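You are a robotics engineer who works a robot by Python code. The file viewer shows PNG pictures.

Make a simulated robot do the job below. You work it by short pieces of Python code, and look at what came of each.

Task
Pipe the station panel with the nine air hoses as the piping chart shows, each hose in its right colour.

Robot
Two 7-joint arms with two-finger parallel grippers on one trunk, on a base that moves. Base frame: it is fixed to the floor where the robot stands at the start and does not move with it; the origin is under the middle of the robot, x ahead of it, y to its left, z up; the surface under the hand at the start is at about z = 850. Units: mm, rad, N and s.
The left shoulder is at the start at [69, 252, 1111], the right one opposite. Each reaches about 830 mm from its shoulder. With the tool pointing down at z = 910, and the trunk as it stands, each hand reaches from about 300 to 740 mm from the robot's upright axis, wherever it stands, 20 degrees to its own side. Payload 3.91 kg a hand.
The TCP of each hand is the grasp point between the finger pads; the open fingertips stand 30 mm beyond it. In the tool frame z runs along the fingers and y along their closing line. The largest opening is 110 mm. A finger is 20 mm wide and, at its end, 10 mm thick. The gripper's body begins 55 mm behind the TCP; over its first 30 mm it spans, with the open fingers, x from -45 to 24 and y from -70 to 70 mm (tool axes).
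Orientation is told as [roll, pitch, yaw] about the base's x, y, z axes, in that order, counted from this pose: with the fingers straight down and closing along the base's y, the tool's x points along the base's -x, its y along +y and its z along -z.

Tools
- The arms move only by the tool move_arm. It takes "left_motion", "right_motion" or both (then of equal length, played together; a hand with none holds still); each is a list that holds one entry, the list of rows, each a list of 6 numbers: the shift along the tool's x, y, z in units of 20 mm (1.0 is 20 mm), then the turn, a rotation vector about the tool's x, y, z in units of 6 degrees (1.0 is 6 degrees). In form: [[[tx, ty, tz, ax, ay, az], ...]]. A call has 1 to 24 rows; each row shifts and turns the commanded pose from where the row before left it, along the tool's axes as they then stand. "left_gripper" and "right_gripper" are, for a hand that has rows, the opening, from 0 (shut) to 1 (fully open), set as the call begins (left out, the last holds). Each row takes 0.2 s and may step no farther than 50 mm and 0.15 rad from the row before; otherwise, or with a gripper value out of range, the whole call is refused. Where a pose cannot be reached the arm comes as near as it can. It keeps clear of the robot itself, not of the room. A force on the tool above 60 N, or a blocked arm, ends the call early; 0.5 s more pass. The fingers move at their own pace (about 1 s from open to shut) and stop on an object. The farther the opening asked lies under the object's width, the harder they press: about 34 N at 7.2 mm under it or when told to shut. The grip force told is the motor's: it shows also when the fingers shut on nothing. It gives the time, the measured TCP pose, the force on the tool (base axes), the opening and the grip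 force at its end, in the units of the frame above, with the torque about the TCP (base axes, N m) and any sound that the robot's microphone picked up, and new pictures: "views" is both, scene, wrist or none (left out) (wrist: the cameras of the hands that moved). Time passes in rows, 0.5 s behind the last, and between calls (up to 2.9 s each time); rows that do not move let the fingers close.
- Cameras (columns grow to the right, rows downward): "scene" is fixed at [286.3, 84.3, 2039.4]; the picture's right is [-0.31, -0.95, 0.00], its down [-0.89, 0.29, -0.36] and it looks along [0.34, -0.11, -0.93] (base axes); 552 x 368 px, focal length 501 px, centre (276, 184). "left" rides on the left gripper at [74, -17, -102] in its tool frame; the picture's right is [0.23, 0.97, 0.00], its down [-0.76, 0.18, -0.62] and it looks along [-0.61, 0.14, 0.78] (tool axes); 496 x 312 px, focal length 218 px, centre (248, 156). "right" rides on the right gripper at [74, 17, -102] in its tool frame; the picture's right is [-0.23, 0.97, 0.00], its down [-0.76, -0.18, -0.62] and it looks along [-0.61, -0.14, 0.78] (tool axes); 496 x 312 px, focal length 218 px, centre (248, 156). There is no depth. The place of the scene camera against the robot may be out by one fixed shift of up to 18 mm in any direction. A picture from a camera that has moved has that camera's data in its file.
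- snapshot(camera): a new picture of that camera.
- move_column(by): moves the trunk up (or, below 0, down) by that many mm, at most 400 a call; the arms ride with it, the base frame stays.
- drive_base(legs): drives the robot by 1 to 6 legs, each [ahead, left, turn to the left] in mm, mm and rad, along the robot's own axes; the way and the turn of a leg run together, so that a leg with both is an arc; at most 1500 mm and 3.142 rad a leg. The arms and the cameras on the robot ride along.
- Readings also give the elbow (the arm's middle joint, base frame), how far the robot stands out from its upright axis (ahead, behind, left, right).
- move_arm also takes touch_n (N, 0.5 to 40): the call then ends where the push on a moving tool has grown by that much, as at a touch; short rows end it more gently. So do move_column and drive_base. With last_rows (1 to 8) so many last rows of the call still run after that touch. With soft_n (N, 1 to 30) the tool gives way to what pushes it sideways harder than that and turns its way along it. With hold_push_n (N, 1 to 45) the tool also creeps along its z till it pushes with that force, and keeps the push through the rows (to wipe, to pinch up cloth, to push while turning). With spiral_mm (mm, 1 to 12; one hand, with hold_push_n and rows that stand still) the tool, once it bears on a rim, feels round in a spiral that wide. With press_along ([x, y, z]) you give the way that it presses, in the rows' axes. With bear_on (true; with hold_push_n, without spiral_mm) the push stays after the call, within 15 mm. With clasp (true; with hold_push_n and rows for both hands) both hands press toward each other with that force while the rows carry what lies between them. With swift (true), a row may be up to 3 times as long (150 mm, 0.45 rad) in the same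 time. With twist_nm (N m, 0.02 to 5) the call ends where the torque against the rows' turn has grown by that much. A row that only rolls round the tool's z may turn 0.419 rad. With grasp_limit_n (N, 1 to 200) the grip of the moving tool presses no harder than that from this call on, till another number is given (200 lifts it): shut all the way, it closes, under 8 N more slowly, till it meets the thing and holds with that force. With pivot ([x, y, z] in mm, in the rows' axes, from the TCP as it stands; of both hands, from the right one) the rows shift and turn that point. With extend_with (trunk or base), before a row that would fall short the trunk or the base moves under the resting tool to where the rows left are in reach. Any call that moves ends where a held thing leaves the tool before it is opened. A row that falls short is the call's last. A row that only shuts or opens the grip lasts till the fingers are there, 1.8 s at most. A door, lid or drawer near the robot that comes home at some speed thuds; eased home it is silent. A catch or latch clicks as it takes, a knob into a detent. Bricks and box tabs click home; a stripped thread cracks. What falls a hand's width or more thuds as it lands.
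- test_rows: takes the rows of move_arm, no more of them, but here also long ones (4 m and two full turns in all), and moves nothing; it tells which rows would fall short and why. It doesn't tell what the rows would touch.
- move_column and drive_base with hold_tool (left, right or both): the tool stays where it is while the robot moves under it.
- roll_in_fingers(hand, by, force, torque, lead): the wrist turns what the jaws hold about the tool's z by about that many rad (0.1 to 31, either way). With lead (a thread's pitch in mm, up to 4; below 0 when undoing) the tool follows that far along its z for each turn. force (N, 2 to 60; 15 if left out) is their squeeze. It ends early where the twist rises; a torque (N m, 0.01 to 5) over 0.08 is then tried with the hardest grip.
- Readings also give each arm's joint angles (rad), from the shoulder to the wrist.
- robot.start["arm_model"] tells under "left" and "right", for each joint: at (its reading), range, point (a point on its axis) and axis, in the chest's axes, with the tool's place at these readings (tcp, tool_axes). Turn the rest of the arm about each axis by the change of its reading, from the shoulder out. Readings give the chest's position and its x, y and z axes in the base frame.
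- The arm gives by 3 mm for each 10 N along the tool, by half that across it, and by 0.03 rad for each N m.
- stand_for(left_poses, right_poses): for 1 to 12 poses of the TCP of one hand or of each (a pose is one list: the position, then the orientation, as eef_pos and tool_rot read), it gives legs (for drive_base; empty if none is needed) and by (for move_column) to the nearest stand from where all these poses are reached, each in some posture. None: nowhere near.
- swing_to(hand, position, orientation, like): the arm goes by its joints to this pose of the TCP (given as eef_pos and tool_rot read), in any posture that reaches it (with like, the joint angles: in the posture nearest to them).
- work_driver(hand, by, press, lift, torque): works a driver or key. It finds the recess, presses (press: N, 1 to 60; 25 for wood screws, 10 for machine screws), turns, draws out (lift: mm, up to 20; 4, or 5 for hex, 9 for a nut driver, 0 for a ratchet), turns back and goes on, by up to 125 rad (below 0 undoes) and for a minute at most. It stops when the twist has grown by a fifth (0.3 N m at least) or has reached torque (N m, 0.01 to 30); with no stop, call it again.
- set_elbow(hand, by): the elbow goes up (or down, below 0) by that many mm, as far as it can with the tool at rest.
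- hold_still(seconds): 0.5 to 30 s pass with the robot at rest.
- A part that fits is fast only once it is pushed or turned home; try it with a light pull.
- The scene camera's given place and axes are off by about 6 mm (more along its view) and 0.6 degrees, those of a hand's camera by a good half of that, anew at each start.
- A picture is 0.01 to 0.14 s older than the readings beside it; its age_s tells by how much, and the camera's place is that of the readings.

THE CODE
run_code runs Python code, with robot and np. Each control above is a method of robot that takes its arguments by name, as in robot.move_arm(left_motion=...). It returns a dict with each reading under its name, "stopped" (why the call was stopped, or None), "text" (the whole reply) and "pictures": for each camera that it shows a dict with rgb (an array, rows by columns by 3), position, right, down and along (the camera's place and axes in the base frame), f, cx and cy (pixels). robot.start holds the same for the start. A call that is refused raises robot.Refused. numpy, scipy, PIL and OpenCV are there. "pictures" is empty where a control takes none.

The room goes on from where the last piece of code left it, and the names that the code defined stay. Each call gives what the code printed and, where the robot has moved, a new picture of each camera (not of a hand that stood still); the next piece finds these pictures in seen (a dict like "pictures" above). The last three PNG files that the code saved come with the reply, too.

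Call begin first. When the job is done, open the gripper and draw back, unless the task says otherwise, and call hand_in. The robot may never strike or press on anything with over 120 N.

Request:
begin()

```text
The code runs in /workdir/runs/start0.
clock: 0.0
left_eef_pos: [322.8, 173.4, 1119.2]
left_tool_rot: [0.0, 0.001, 0.0]
left_ft_force: [0.3, 0.7, 0.6]
left_ft_torque: [0.04, 0.01, -0.02]
left_gripper_width: 109.8
left_finger_force: 0.2
left_joint angles: [2.505, 0.792, -1.304, 2.248, 2.178, -1.798, 1.571]
left_elbow: [295.3, 467.2, 1221.1]
right_eef_pos: [409.1, -139.1, 1120.0]
right_tool_rot: [0.001, 0.001, 0.0]
right_ft_force: [0.0, 0.0, -1.0]
right_ft_torque: [-0.02, -0.02, 0.03]
right_gripper_width: 110.0
right_finger_force: 0.0
right_joint angles: [2.238, 0.572, -1.117, 1.946, -1.218, 2.011, -1.656]
right_elbow: [357.9, -410.0, 1171.7]
trunk travel left (down, up): [-375.0, 139.0]
robot x, y, heading: [1.2, 1.6, 0.004]
stands out: [459.0, 300.0, 539.0, 483.0]
chest position: [52.1, 0.3, 1120.4]
chest axes: [[0.8749, 0.0, -0.4843], [0.0, 1.0, 0.0], [0.4843, 0.0, 0.8749]]
at 0 s; pictures: scene, right, left
```

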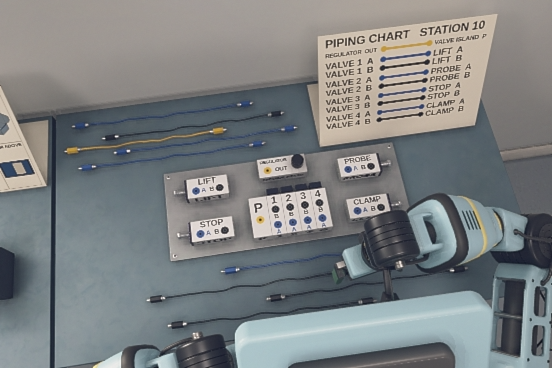

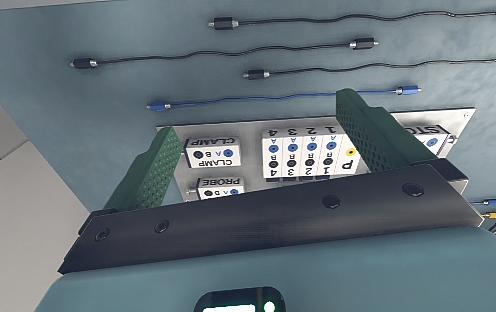

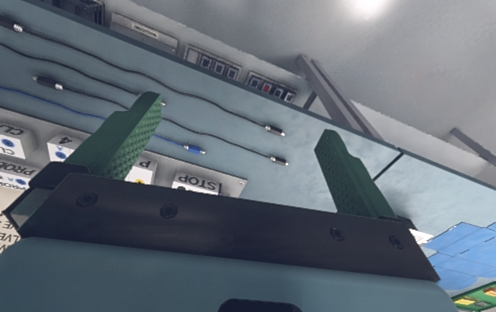

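```python
from PIL import Image
import json
s=robot.start
print(s.keys())
for k,v in s['pictures'].items():
    print(k,{a:(b if a!='rgb' else b.shape) for a,b in v.items()})
print(s['arm_model'])
print(s['text'])
im=Image.fromarray(s['pictures']['scene']['rgb']).resize((552*3,368*3),Image.LANCZOS); im.save('sc.png')
print([m for m in dir(robot) if not m.startswith('_')])
```

```text
dict_keys(['stopped', 'text', 'clock', 'left_eef_pos', 'left_tool_rot', 'left_ft_force', 'left_ft_torque', 'left_gripper_width', 'left_finger_force', 'left_joint angles', 'left_elbow', 'right_eef_pos', 'right_tool_rot', 'right_ft_force', 'right_ft_torque', 'right_gripper_width', 'right_finger_force', 'right_joint angles', 'right_elbow', 'trunk travel left (down, up)', 'robot x, y, heading', 'stands out', 'chest position', 'chest axes', 'pictures', 'arm_model'])
scene {'position': array([ 286.3,   84.3, 2039.4]), 'right': array([-0.3087, -0.9512,  0.    ]), 'down': array([-0.8867,  0.2878, -0.362 ]), 'along': array([ 0.3443, -0.1117, -0.9322]), 'f': 501.1, 'cx': 276.0, 'cy': 184.0, 'age_s': 0.112, 'rgb': (368, 552, 3)}
right {'position': array([ 333.9, -122.3, 1223.9]), 'right': array([ 0.2261,  0.9741, -0.0015]), 'down': array([ 0.7618, -0.1758,  0.6236]), 'along': array([ 0.6072, -0.142 , -0.7817]), 'f': 218.1, 'cx': 248.0, 'cy': 156.0, 'age_s': 0.111, 'rgb': (312, 496, 3)}
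left {'position': array([ 249.3,  156.1, 1219.8]), 'right': array([-0.2285,  0.9736, -0.0018]), 'down': array([0.7615, 0.18  , 0.6227]), 'along': array([ 0.6066,  0.1409, -0.7825]), 'f': 218.1, 'cx': 248.0, 'cy': 156.0, 'age_s': 0.105, 'rgb': (312, 496, 3)}
{'left': {'at': [2.50367, 0.79151, -1.30394, 2.24764, 2.17782, -1.79839, 1.57027], 'range': [[-1.15192, 2.96706], [-0.40143, 2.56563], [-2.56563, 2.56563], [0.03491, 2.51327], [-2.86234, 2.86234], [-2.00713, 2.00713], [-3.00197, 3.00197]], 'point': [[20.0, 182.0, 0.0], [20.0, 252.0, 0.0], [61.8, 323.0, 56.4], [165.2, 468.4, 209.1], [168.0, 376.6, 255.2], [145.3, 173.1, 296.7], [171.9, 173.1, 248.5]], 'axis': [[0.0, -1.0, 0.0], [-0.8034, 0.0, 0.5955], [-0.4185, -0.7114, -0.5646], [0.8866, -0.1853, -0.4237], [0.1086, 0.974, -0.1986], [-0.875, -0.0012, -0.4842], [-0.4842, 0.0008, 0.875]], 'slides': [False, False, False, False, False, False, False], 'tcp': [237.3, 172.9, 130.4], 'tool_axes': [[-0.875, -0.0007, -0.4842], [-0.0002, 1.0, -0.0011], [0.4842, -0.0008, -0.875]]}, 'right': {'at': [2.23751, 0.57299, -1.11771, 1.94639, -1.21824, 2.00992, -1.65702], 'range': [[-1.15192, 2.96706], [-0.40143, 2.56563], [-2.56563, 2.56563], [0.03491, 2.51327], [-2.86234, 2.86234], [-2.00713, 2.00713], [-3.00197, 3.00197]], 'point': [[20.0, -182.0, 0.0], [20.0, -252.0, 0.0], [85.9, -306.1, 51.9], [243.2, -409.7, 192.3], [249.3, -327.9, 254.2], [220.5, -139.5, 339.8], [247.1, -139.5, 291.6]], 'axis': [[0.0, -1.0, 0.0], [0.6184, 0.0, -0.7859], [0.6604, -0.5421, 0.5196], [-0.7425, -0.3678, 0.5599], [-0.1377, 0.9017, 0.4097], [-0.8716, 0.0861, -0.4825], [0.4843, 0.0, -0.8749]], 'slides': [False, False, False, False, False, False, False], 'tcp': [312.5, -139.6, 173.5], 'tool_axes': [[-0.8749, 0.0001, -0.4843], [0.0001, 1.0, 0.0], [0.4843, 0.0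, -0.8749]]}}
clock: 0.0
left_eef_pos: [322.8, 173.4, 1119.2]
left_tool_rot: [0.0, 0.001, 0.0]
left_ft_force: [0.3, 0.7, 0.6]
left_ft_torque: [0.04, 0.01, -0.02]
left_gripper_width: 109.8
left_finger_force: 0.2
left_joint angles: [2.505, 0.792, -1.304, 2.248, 2.178, -1.798, 1.571]
left_elbow: [295.3, 467.2, 1221.1]
right_eef_pos: [409.1, -139.1, 1120.0]
right_tool_rot: [0.001, 0.001, 0.0]
right_ft_force: [0.0, 0.0, -1.0]
right_ft_torque: [-0.02, -0.02, 0.03]
right_gripper_width: 110.0
right_finger_force: 0.0
right_joint angles: [2.238, 0.572, -1.117, 1.946, -1.218, 2.011, -1.656]
right_elbow: [357.9, -410.0, 1171.7]
trunk travel left (down, up): [-375.0, 139.0]
robot x, y, heading: [1.2, 1.6, 0.004]
stands out: [459.0, 300.0, 539.0, 483.0]
chest position: [52.1, 0.3, 1120.4]
chest axes: [[0.8749, 0.0, -0.4843], [0.0, 1.0, 0.0], [0.4843, 0.0, 0.8749]]
['Refused', 'start']
at 0 s; pictures: sc.png
```

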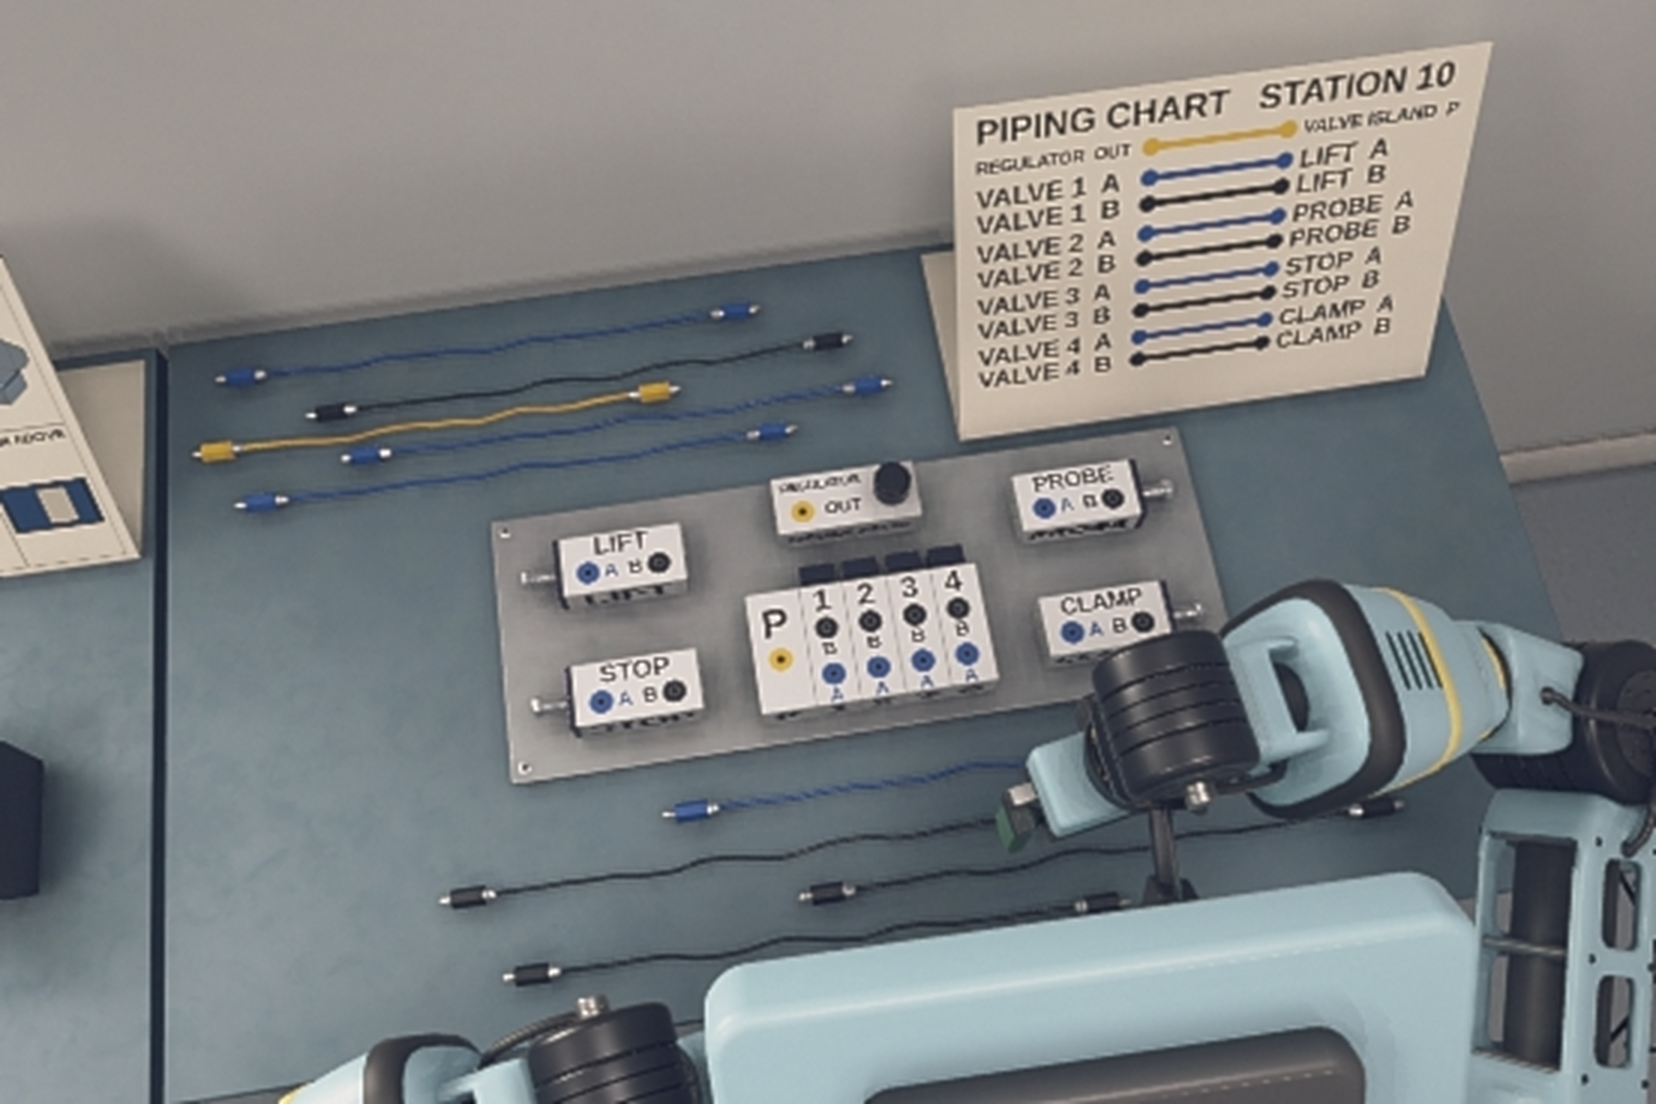

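```python
from scipy.spatial.transform import Rotation as Ro
import cv2
def ray(p,u,v):
    d=np.array(p['along'])+np.array(p['right'])*(u-p['cx'])/p['f']+np.array(p['down'])*(v-p['cy'])/p['f']
    return np.array(p['position'],float),d/np.linalg.norm(d)
def onz(p,u,v,z):
    o,d=ray(p,u,v); return o+d*(z-o[2])/d[2]
def proj(p,X):
    d=np.array(X,float)-p['position']; z=d@p['along']
    return np.array([p['cx']+p['f']*(d@p['right'])/z,p['cy']+p['f']*(d@p['down'])/z])
sc0=s['pictures']['scene']
def S3(u,v,z): return onz(sc0,u/3-1/3,v/3-1/3,z).round(0)
H={'b1':((240,377),(735,312)),'k1':((330,412),(828,342)),'y':((217,451),(655,391)),'b2':((366,455),(868,385)),'b3':((260,503),(773,432)),'b4':((690,811),None),'k2':((467,898),None),'k3':((826,893),(1378,807)),'k4':((531,974),(1100,905))}
for k,(a,b) in H.items():
    A=S3(*a,856); B=S3(*b,856) if b else None
    print(k,A,B, None if b is None else np.linalg.norm(A-B))
P={'reg':(802,511),'P':(781,659),'1B':(826,627),'2B':(870,621),'3B':(914,614),'4B':(958,608),'1A':(833,673),'2A':(878,666),'3A':(922,660),'4A':(967,653),'liftA':(588,572),'liftB':(659,563),'stopA':(600,701),'stopB':(674,690),'probeA':(1044,507),'probeB':(1113,498),'clampA':(1071,632),'clampB':(1143,622)}
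for k,a in P.items(): print(k,S3(*a,890))
for k,a in {'pan1':(492,522),'pan2':(1178,428),'pan3':(513,783),'chartL':(960,438),'chartR':(1425,376),'chartbase':(922,256),'tabback':(170,345),'tabback2':(940,245),'tabfront':(170,1100),'tabright':(1500,480)}.items(): print(k,S3(*a,850))
```

```text
b1 [1043.  387.  856.] [971. -49. 856.] 441.90496715922984
k1 [984. 318. 856.] [ 916. -119.  856.] 442.25897390556133
y [978. 418. 856.] [916.  41. 856.] 382.06413074247104
b2 [934. 296. 856.] [ 864. -139.  856.] 440.5961870012041
b3 [917. 391. 856.] [846. -46. 856.] 442.7301661283089
b4 [549. 115. 856.] None None
k2 [537. 298. 856.] None None
k3 [455.  32. 856.] [ 384. -405.  856.] 442.7301661283089
k4 [466. 265. 856.] [ 381. -167.  856.] 440.2828636229214
reg [753. -44. 890.]
P [636.  11. 890.]
1B [651. -31. 890.]
2B [645. -67. 890.]
3B [ 639. -102.  890.]
4B [ 633. -138.  890.]
1A [612. -25. 890.]
2A [607. -61. 890.]
3A [601. -96. 890.]
4A [ 595. -132.  890.]
liftA [756. 139. 890.]
liftB [745.  82. 890.]
stopA [647. 157. 890.]
stopB [638.  99. 890.]
probeA [ 695. -236.  890.]
probeB [ 685. -293.  890.]
clampA [ 586. -217.  890.]
clampB [ 576. -276.  890.]
pan1 [842. 207. 850.]
pan2 [ 743. -386.  850.]
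pan3 [616. 244. 850.]
chartL [ 793. -201.  850.]
chartR [ 723. -615.  850.]
chartbase [ 978. -230.  850.]
tabback [1098.  442.  850.]
tabback2 [ 984. -250.  850.]
tabfront [462. 543. 850.]
tabright [ 611. -631.  850.]
at 0 s; pictures: none, as the robot has not moved
```

```python
R0=np.diag([-1.,1,-1])
def Rm(rot): return Ro.from_euler('xyz',rot).as_matrix()@R0
def rpy(R): return Ro.from_matrix(R@R0).as_euler('xyz')
def unit(v): v=np.array(v,float); return v/np.linalg.norm(v)
last=dict(s)
def upd(r):
    for k,v in r.items():
        if k!='pictures': last[k]=v
    return r
def pose(h): return np.array(last[h+'_eef_pos'],float),Rm(last[h+'_tool_rot'])
def mkrows(p0,Ra,p1,Rb,step=40,astep=0.13,n=None):
    p0=np.array(p0,float);p1=np.array(p1,float)
    rv=Ro.from_matrix(Ra.T@Rb).as_rotvec()
    if n is None: n=max(1,int(np.ceil(np.linalg.norm(p1-p0)/step)),int(np.ceil(np.linalg.norm(rv)/astep)))
    rows=[];R=Ra.copy()
    for i in range(n):
        rows.append(list(R.T@(p1-p0)/n/20)+list(rv/n/np.radians(6)))
        R=R@Ro.from_rotvec(rv/n).as_matrix()
    return [[float(x) for x in r] for r in rows]
def brief(r,h):
    print(h,'t=%.0f'%r['clock'],'p',np.round(r[h+'_eef_pos'],1),'rot',np.round(r[h+'_tool_rot'],3),'F',r[h+'_ft_force'],'w',r[h+'_gripper_width'],'gf',r[h+'_finger_force'],'stop:',r['stopped'], ('SOUND:'+str(r['sound'])) if 'sound' in r else '')
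def goto(h,p,R=None,grip=None,step=40,astep=0.13,n=None,quiet=False,**kw):
    p0,Ra=pose(h)
    if R is None: R=Ra
    rows=mkrows(p0,Ra,p,R,step,astep,n)
    for i in range(0,len(rows),24):
        a={h+'_motion':[rows[i:i+24]]}
        if grip is not None: a[h+'_gripper']=grip
        r=upd(robot.move_arm(**a,**kw))
        if r['stopped']: break
    if not quiet: brief(r,h)
    return r
def test(h,p,R):
    p0,Ra=pose(h)
    rows=mkrows(p0,Ra,p,R,n=12)
    return robot.test_rows(**{h+'_motion':[rows]})
def snap(c):
    return robot.snapshot(camera=c)['pictures'][c]
def save(p,name,k=3,box=None):
    im=Image.fromarray(p['rgb'])
    if box is not None: im=im.crop(box)
    im.resize((int(im.width*k),int(im.height*k)),Image.BICUBIC).save(name)
print(test('right',[480,0,930],Rm([0,0,0]))['text'])
r=goto('right',[500,10,950],Rm([0,0,0])) if False else None
r=goto('left',[300,330,1119])
r=goto('right',[490,10,960],Rm([0,0,0]))
print(r['text'])
p=snap('right'); save(p,'a.png')
```

```text
every row is in reach
left t=1 p [ 299.8  330.5 1120.7] rot [-0.004 -0.001  0.001] F [0.0, 0.6, -0.5] w 109.8 gf 0.0 stop: None 
right t=3 p [491.7  10.5 961.9] rot [0.    0.003 0.   ] F [0.0, 0.3, 0.8] w 110.0 gf 0.0 stop: None 
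clock: 3.0
left_eef_pos: [300.0, 330.0, 1120.5]
left_tool_rot: [0.001, 0.001, 0.0]
left_ft_force: [0.9, 0.2, 0.3]
left_ft_torque: [-0.03, -0.01, -0.02]
left_gripper_width: 109.8
left_finger_force: 0.1
left_joint angles: [2.512, 1.316, -1.267, 2.306, 2.185, -2.004, 1.147]
left_elbow: [166.4, 564.6, 1166.2]
right_eef_pos: [491.7, 10.5, 961.9]
right_tool_rot: [0.0, 0.003, 0.0]
right_ft_force: [0.0, 0.3, 0.8]
right_ft_torque: [-0.01, 0.02, 0.0]
right_gripper_width: 110.0
right_finger_force: 0.0
right_joint angles: [2.18, 0.185, -1.583, 1.552, -1.468, 1.581, -1.775]
right_elbow: [399.1, -282.7, 1146.5]
right joints allow a turn about the tool's z of: [5.236, -1.222]
trunk travel left (down, up): [-375.0, 139.0]
robot x, y, heading: [1.2, 1.6, 0.004]
stands out: [536.0, 299.0, 637.0, 341.0]
chest position: [51.7, 1.2, 1120.2]
chest axes: [[0.8753, -0.0001, -0.4836], [0.0001, 1.0, -0.0001], [0.4836, 0.0001, 0.8753]]
at 3 s; pictures: scene, right, left, a.png
```

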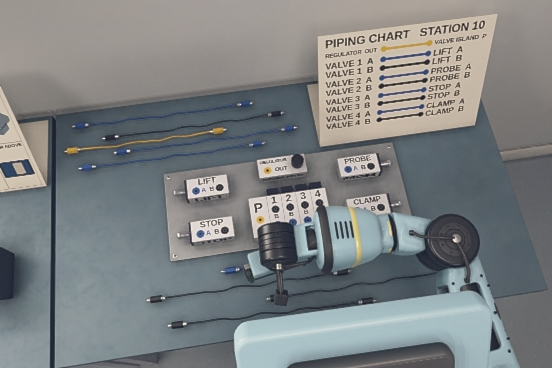

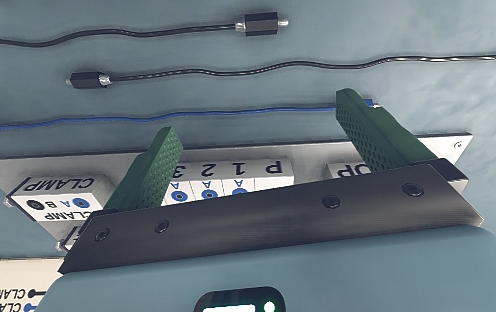

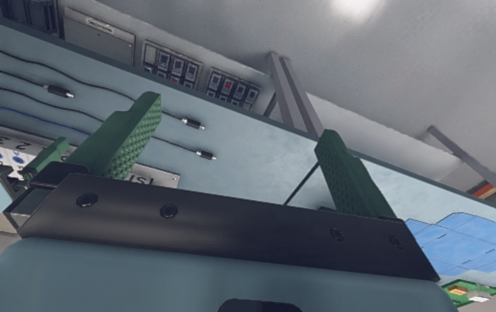

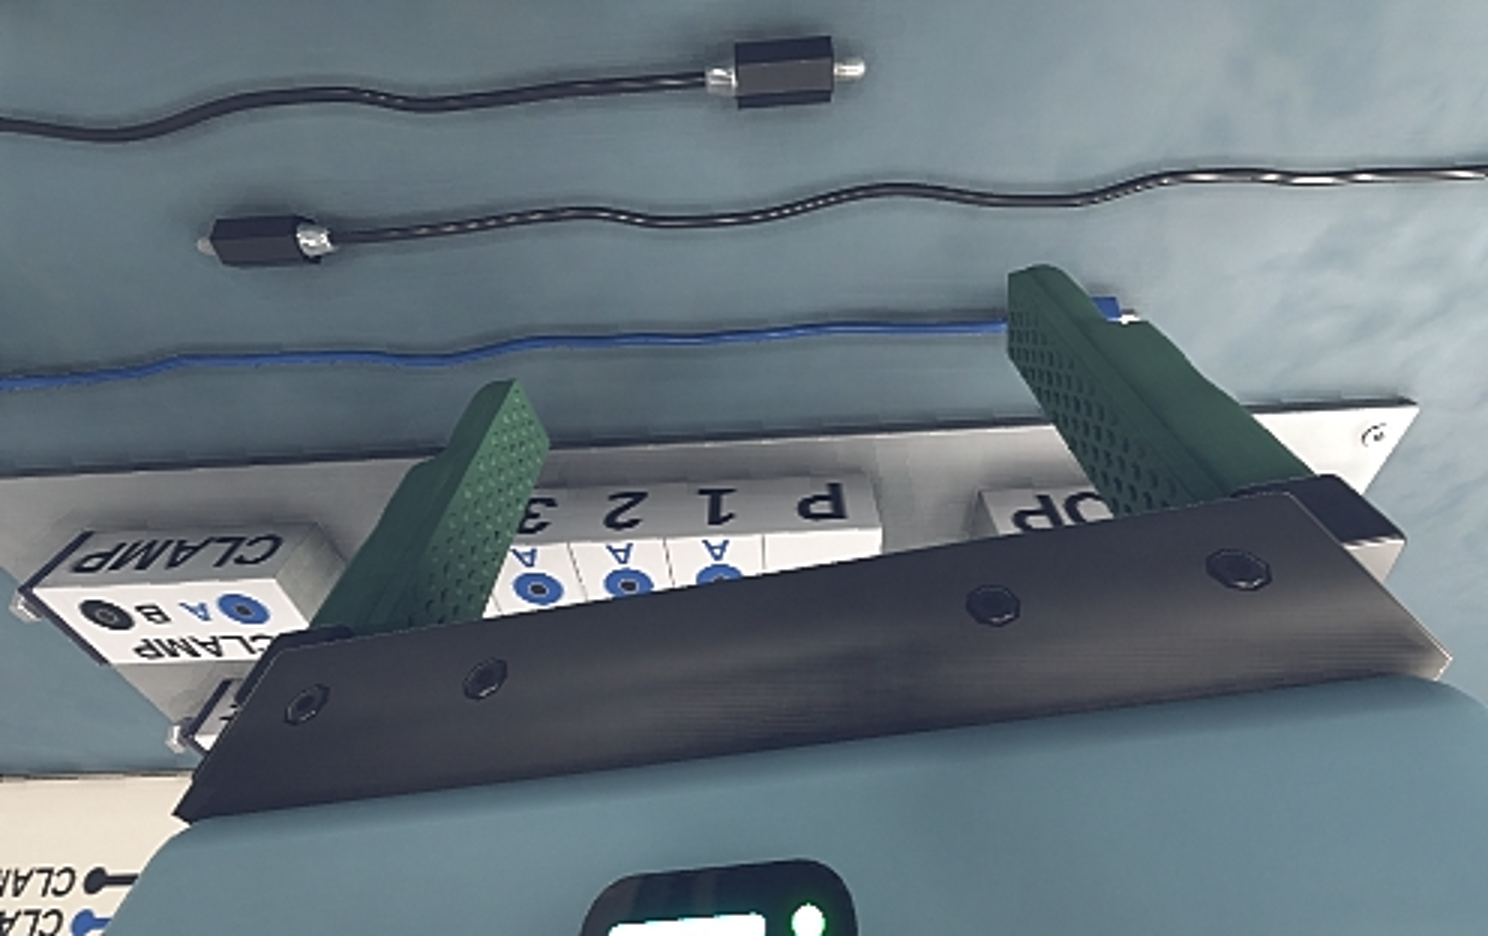

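```python
V=[p]
print(onz(p,783/3,72/3,858),onz(p,260/3,240/3,858))
r=goto('right',[465,30,905],Rm([0,0,-0.16]))
p=snap('right'); V.append(p); save(p,'a.png')
r=goto('right',[465,75,905],Rm([0,0,-0.16]))
p=snap('right'); V.append(p); save(p,'b.png')
r=goto('right',[465,-10,905],Rm([0,0,-0.16]))
p=snap('right'); V.append(p); save(p,'c.png')
```

```text
[444.26581802  31.92484564 858.        ] [ 451.74469485 -137.17654356  858.        ]
right t=4 p [462.9  29.5 902.2] rot [-0.004 -0.005 -0.16 ] F [-0.3, 0.1, -0.1] w 110.0 gf 0.0 stop: None 
right t=5 p [465.6  74.3 907. ] rot [ 0.005  0.004 -0.157] F [0.7, 0.1, 0.7] w 110.0 gf 0.0 stop: None 
right t=6 p [465.8  -9.3 904. ] rot [-0.001  0.002 -0.167] F [0.2, -0.5, -0.9] w 110.0 gf 0.1 stop: None
at 6 s; pictures: scene, right, a.png, b.png, c.png
```

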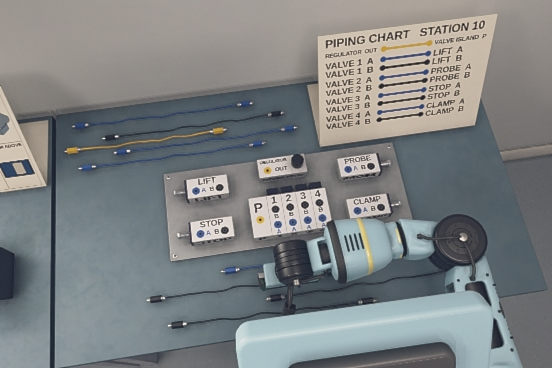

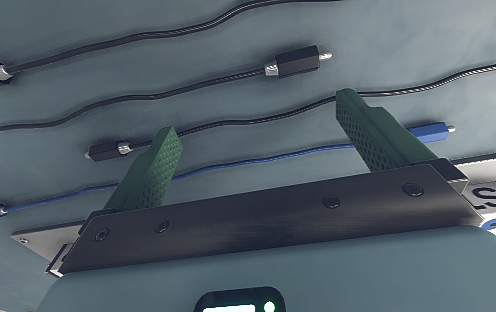

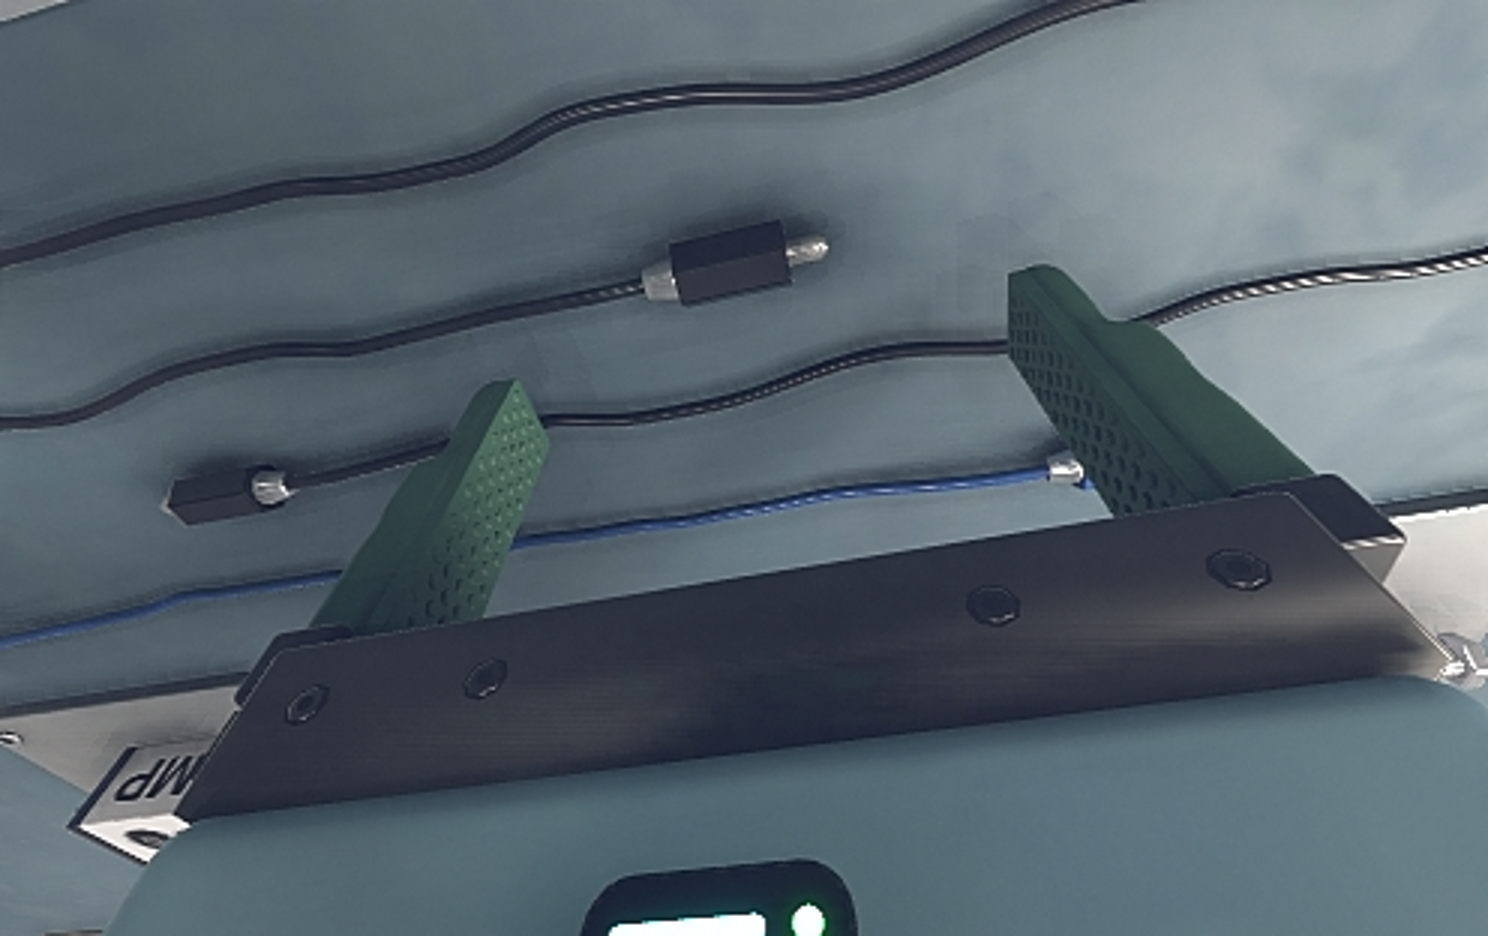

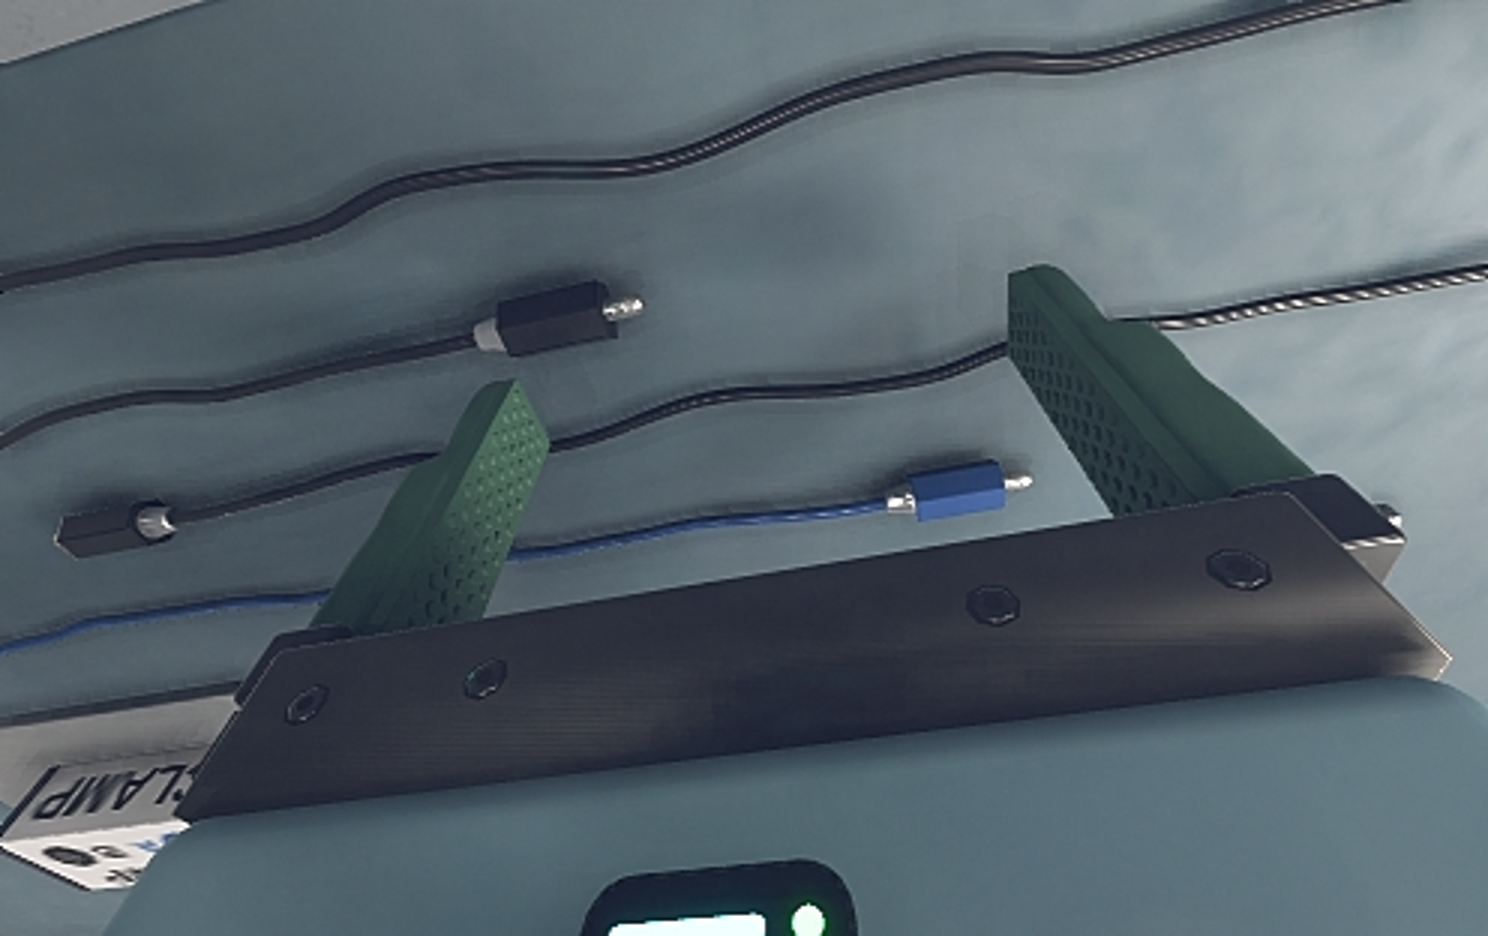

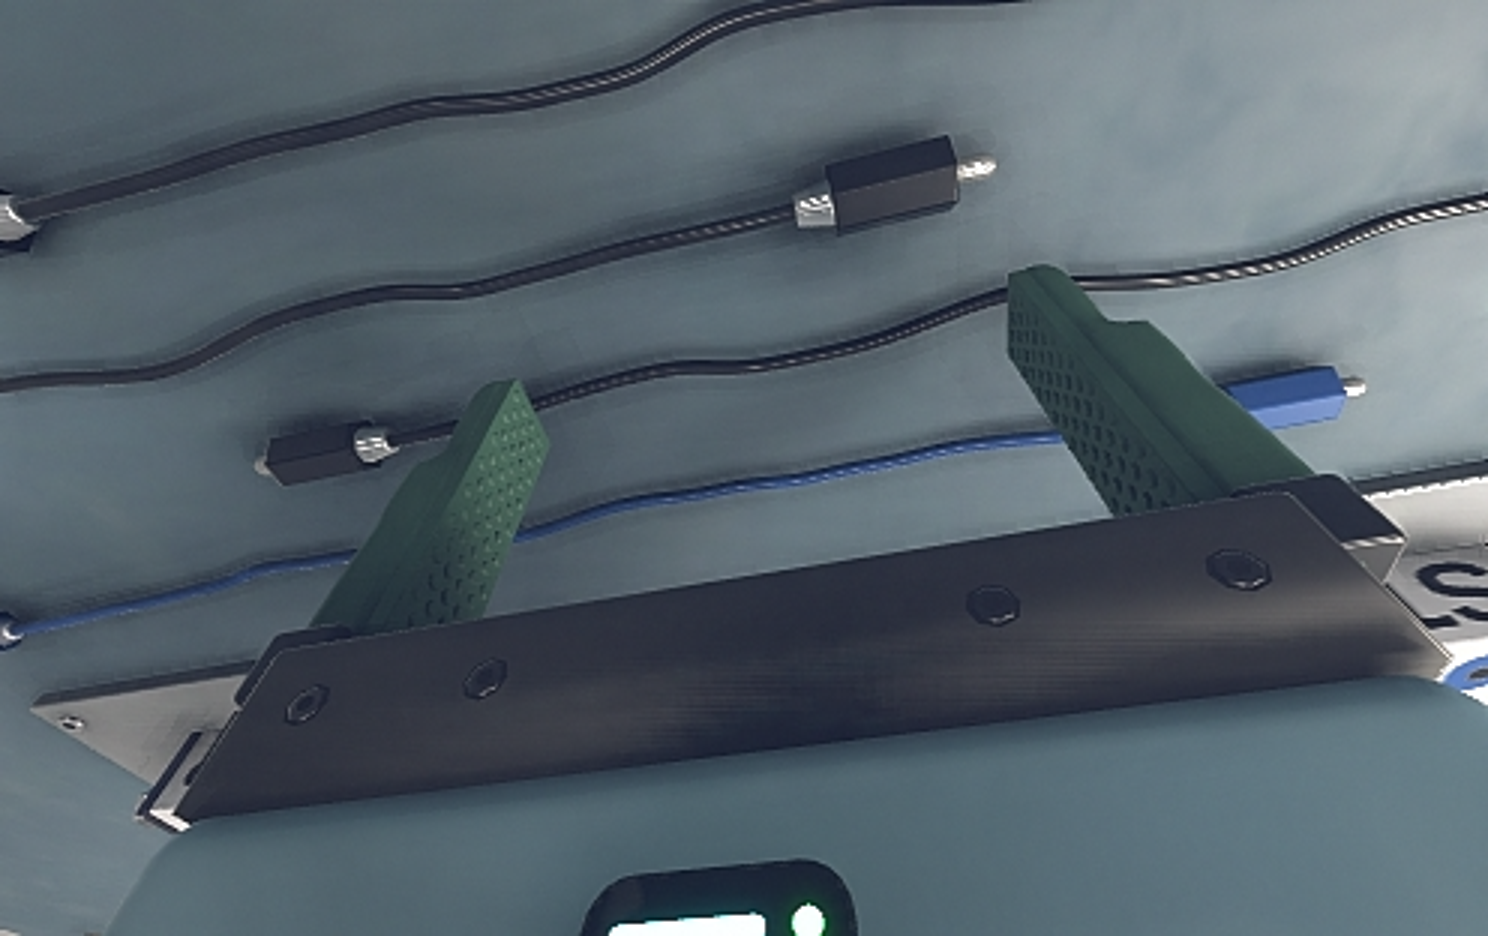

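```python
def tri(obs):
    A=np.zeros((3,3));b=np.zeros(3)
    for p,u,v in obs:
        o,d=ray(p,u,v);M=np.eye(3)-np.outer(d,d);A+=M;b+=M@o
    X=np.linalg.solve(A,b)
    return X,[np.round(proj(p,X)-[u,v],1) for p,u,v in obs]
def crop(p,uv,w=40,h=25,k=10):
    u,v=int(round(uv[0])),int(round(uv[1]))
    im=Image.fromarray(p['rgb']).crop((u-w,v-h,u+w,v+h)).resize((2*w*k,2*h*k),Image.BICUBIC)
    return im,(u-w,v-h)
def f3(x): return (x+0.5)/3-0.5
for name,pts in {'tip':[(829,245),(645,305),(996,164)],'ferr':[(644,286),(476,337),(796,211)],'bodyfront':[(786,253),(610,310),(955,171)],'bodyback':[(675,275),(503,328),(832,201)]}.items():
    print(name,tri([(V[i+1],f3(u),f3(v)) for i,(u,v) in enumerate(pts)]))
ims=[crop(V[1],(245,88))[0],crop(V[2],(186,106))[0],crop(V[3],(298,62))[0],crop(V[2],(320,163))[0]]
W=Image.new('RGB',(1600,1000))
for i,m in enumerate(ims): W.paste(m.point(lambda x:int(255*(x/255)**0.6)),((i%2)*800,(i//2)*500))
W.save('a.png')
print(onz(V[1],f3(670),f3(243),857),onz(V[1],f3(685),f3(306),857))
```

```text
tip (array([448.80344593,  55.02037051, 858.0121113 ]), [array([-0.4,  0.3]), array([ 0. , -0.4]), array([0.4, 0.2])])
ferr (array([440.41930539,  12.52638891, 860.33828235]), [array([-0.4, -0.4]), array([0.5, 0.7]), array([ 0. , -0.4])])
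bodyfront (array([446.62518385,  46.18238515, 858.50166875]), [array([ 0.7, -0.2]), array([-0.4, -0.1]), array([-0.3,  0.4])])
bodyback (array([440.91275671,  20.42225119, 860.72129345]), [array([-0.2, -0. ]), array([0.5, 0.9]), array([-0.2, -1. ])])
[435.02628802  21.89850487 857.        ] [450.20764158  18.45189002 857.        ]
at 6 s; pictures: a.png
```

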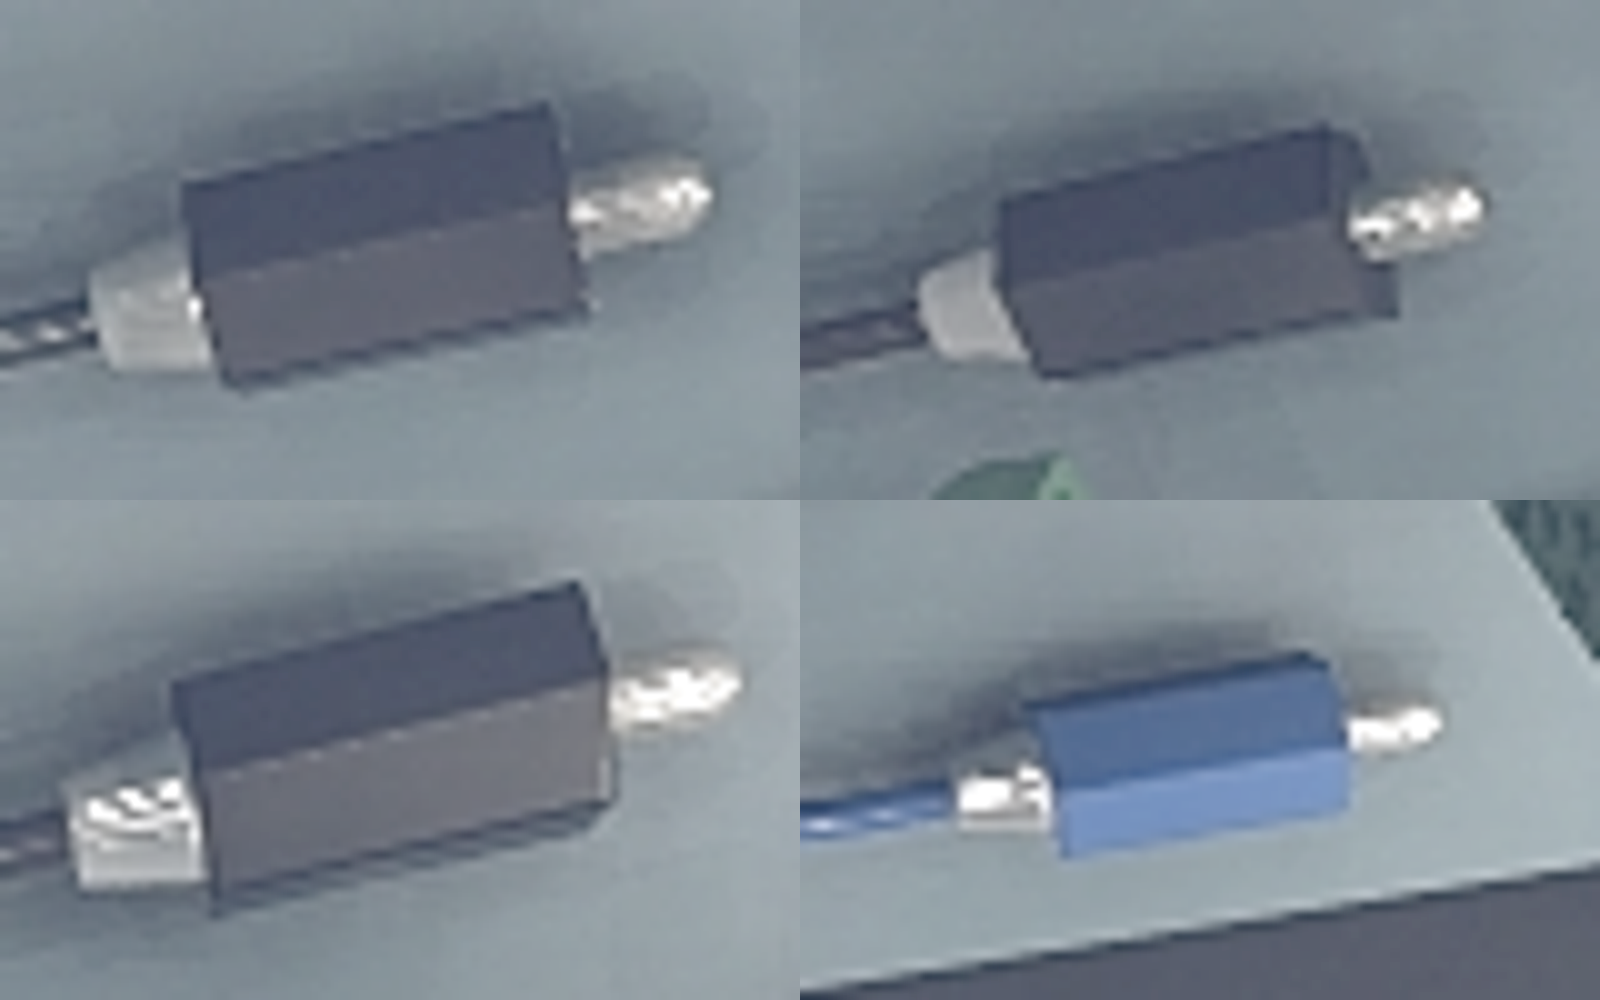

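```python
import time
PV=[]
r=goto('right',[465,-10,990],Rm([0,0,-0.16]))
for i,pp in enumerate([[640,-80,990],[700,-60,990],[650,-230,990]]):
    r=goto('right',pp,Rm([0,0,-0.16]))
    robot.hold_still(seconds=0.5)
    p=snap('right'); PV.append(p); save(p,'abc'[i]+'.png')
```

```text
right t=7 p [463.9  -9.3 991.9] rot [ 0.001 -0.004 -0.156] F [-0.6, 0.1, 0.1] w 110.0 gf 0.0 stop: None 
right t=8 p [638.7 -83.5 988.7] rot [ 0.     0.002 -0.155] F [1.0, 0.7, -0.5] w 110.0 gf 0.1 stop: None 
right t=10 p [681.3 -66.5 989.9] rot [ 0.002  0.001 -0.165] F [0.2, -0.5, 0.4] w 110.0 gf 0.1 stop: None 
right t=12 p [ 654.1 -228.8  989.3] rot [ 0.001 -0.007 -0.163] F [-0.6, -0.3, 0.8] w 110.0 gf 0.1 stop: None
at 13 s; pictures: scene, right, a.png, b.png, c.png
```

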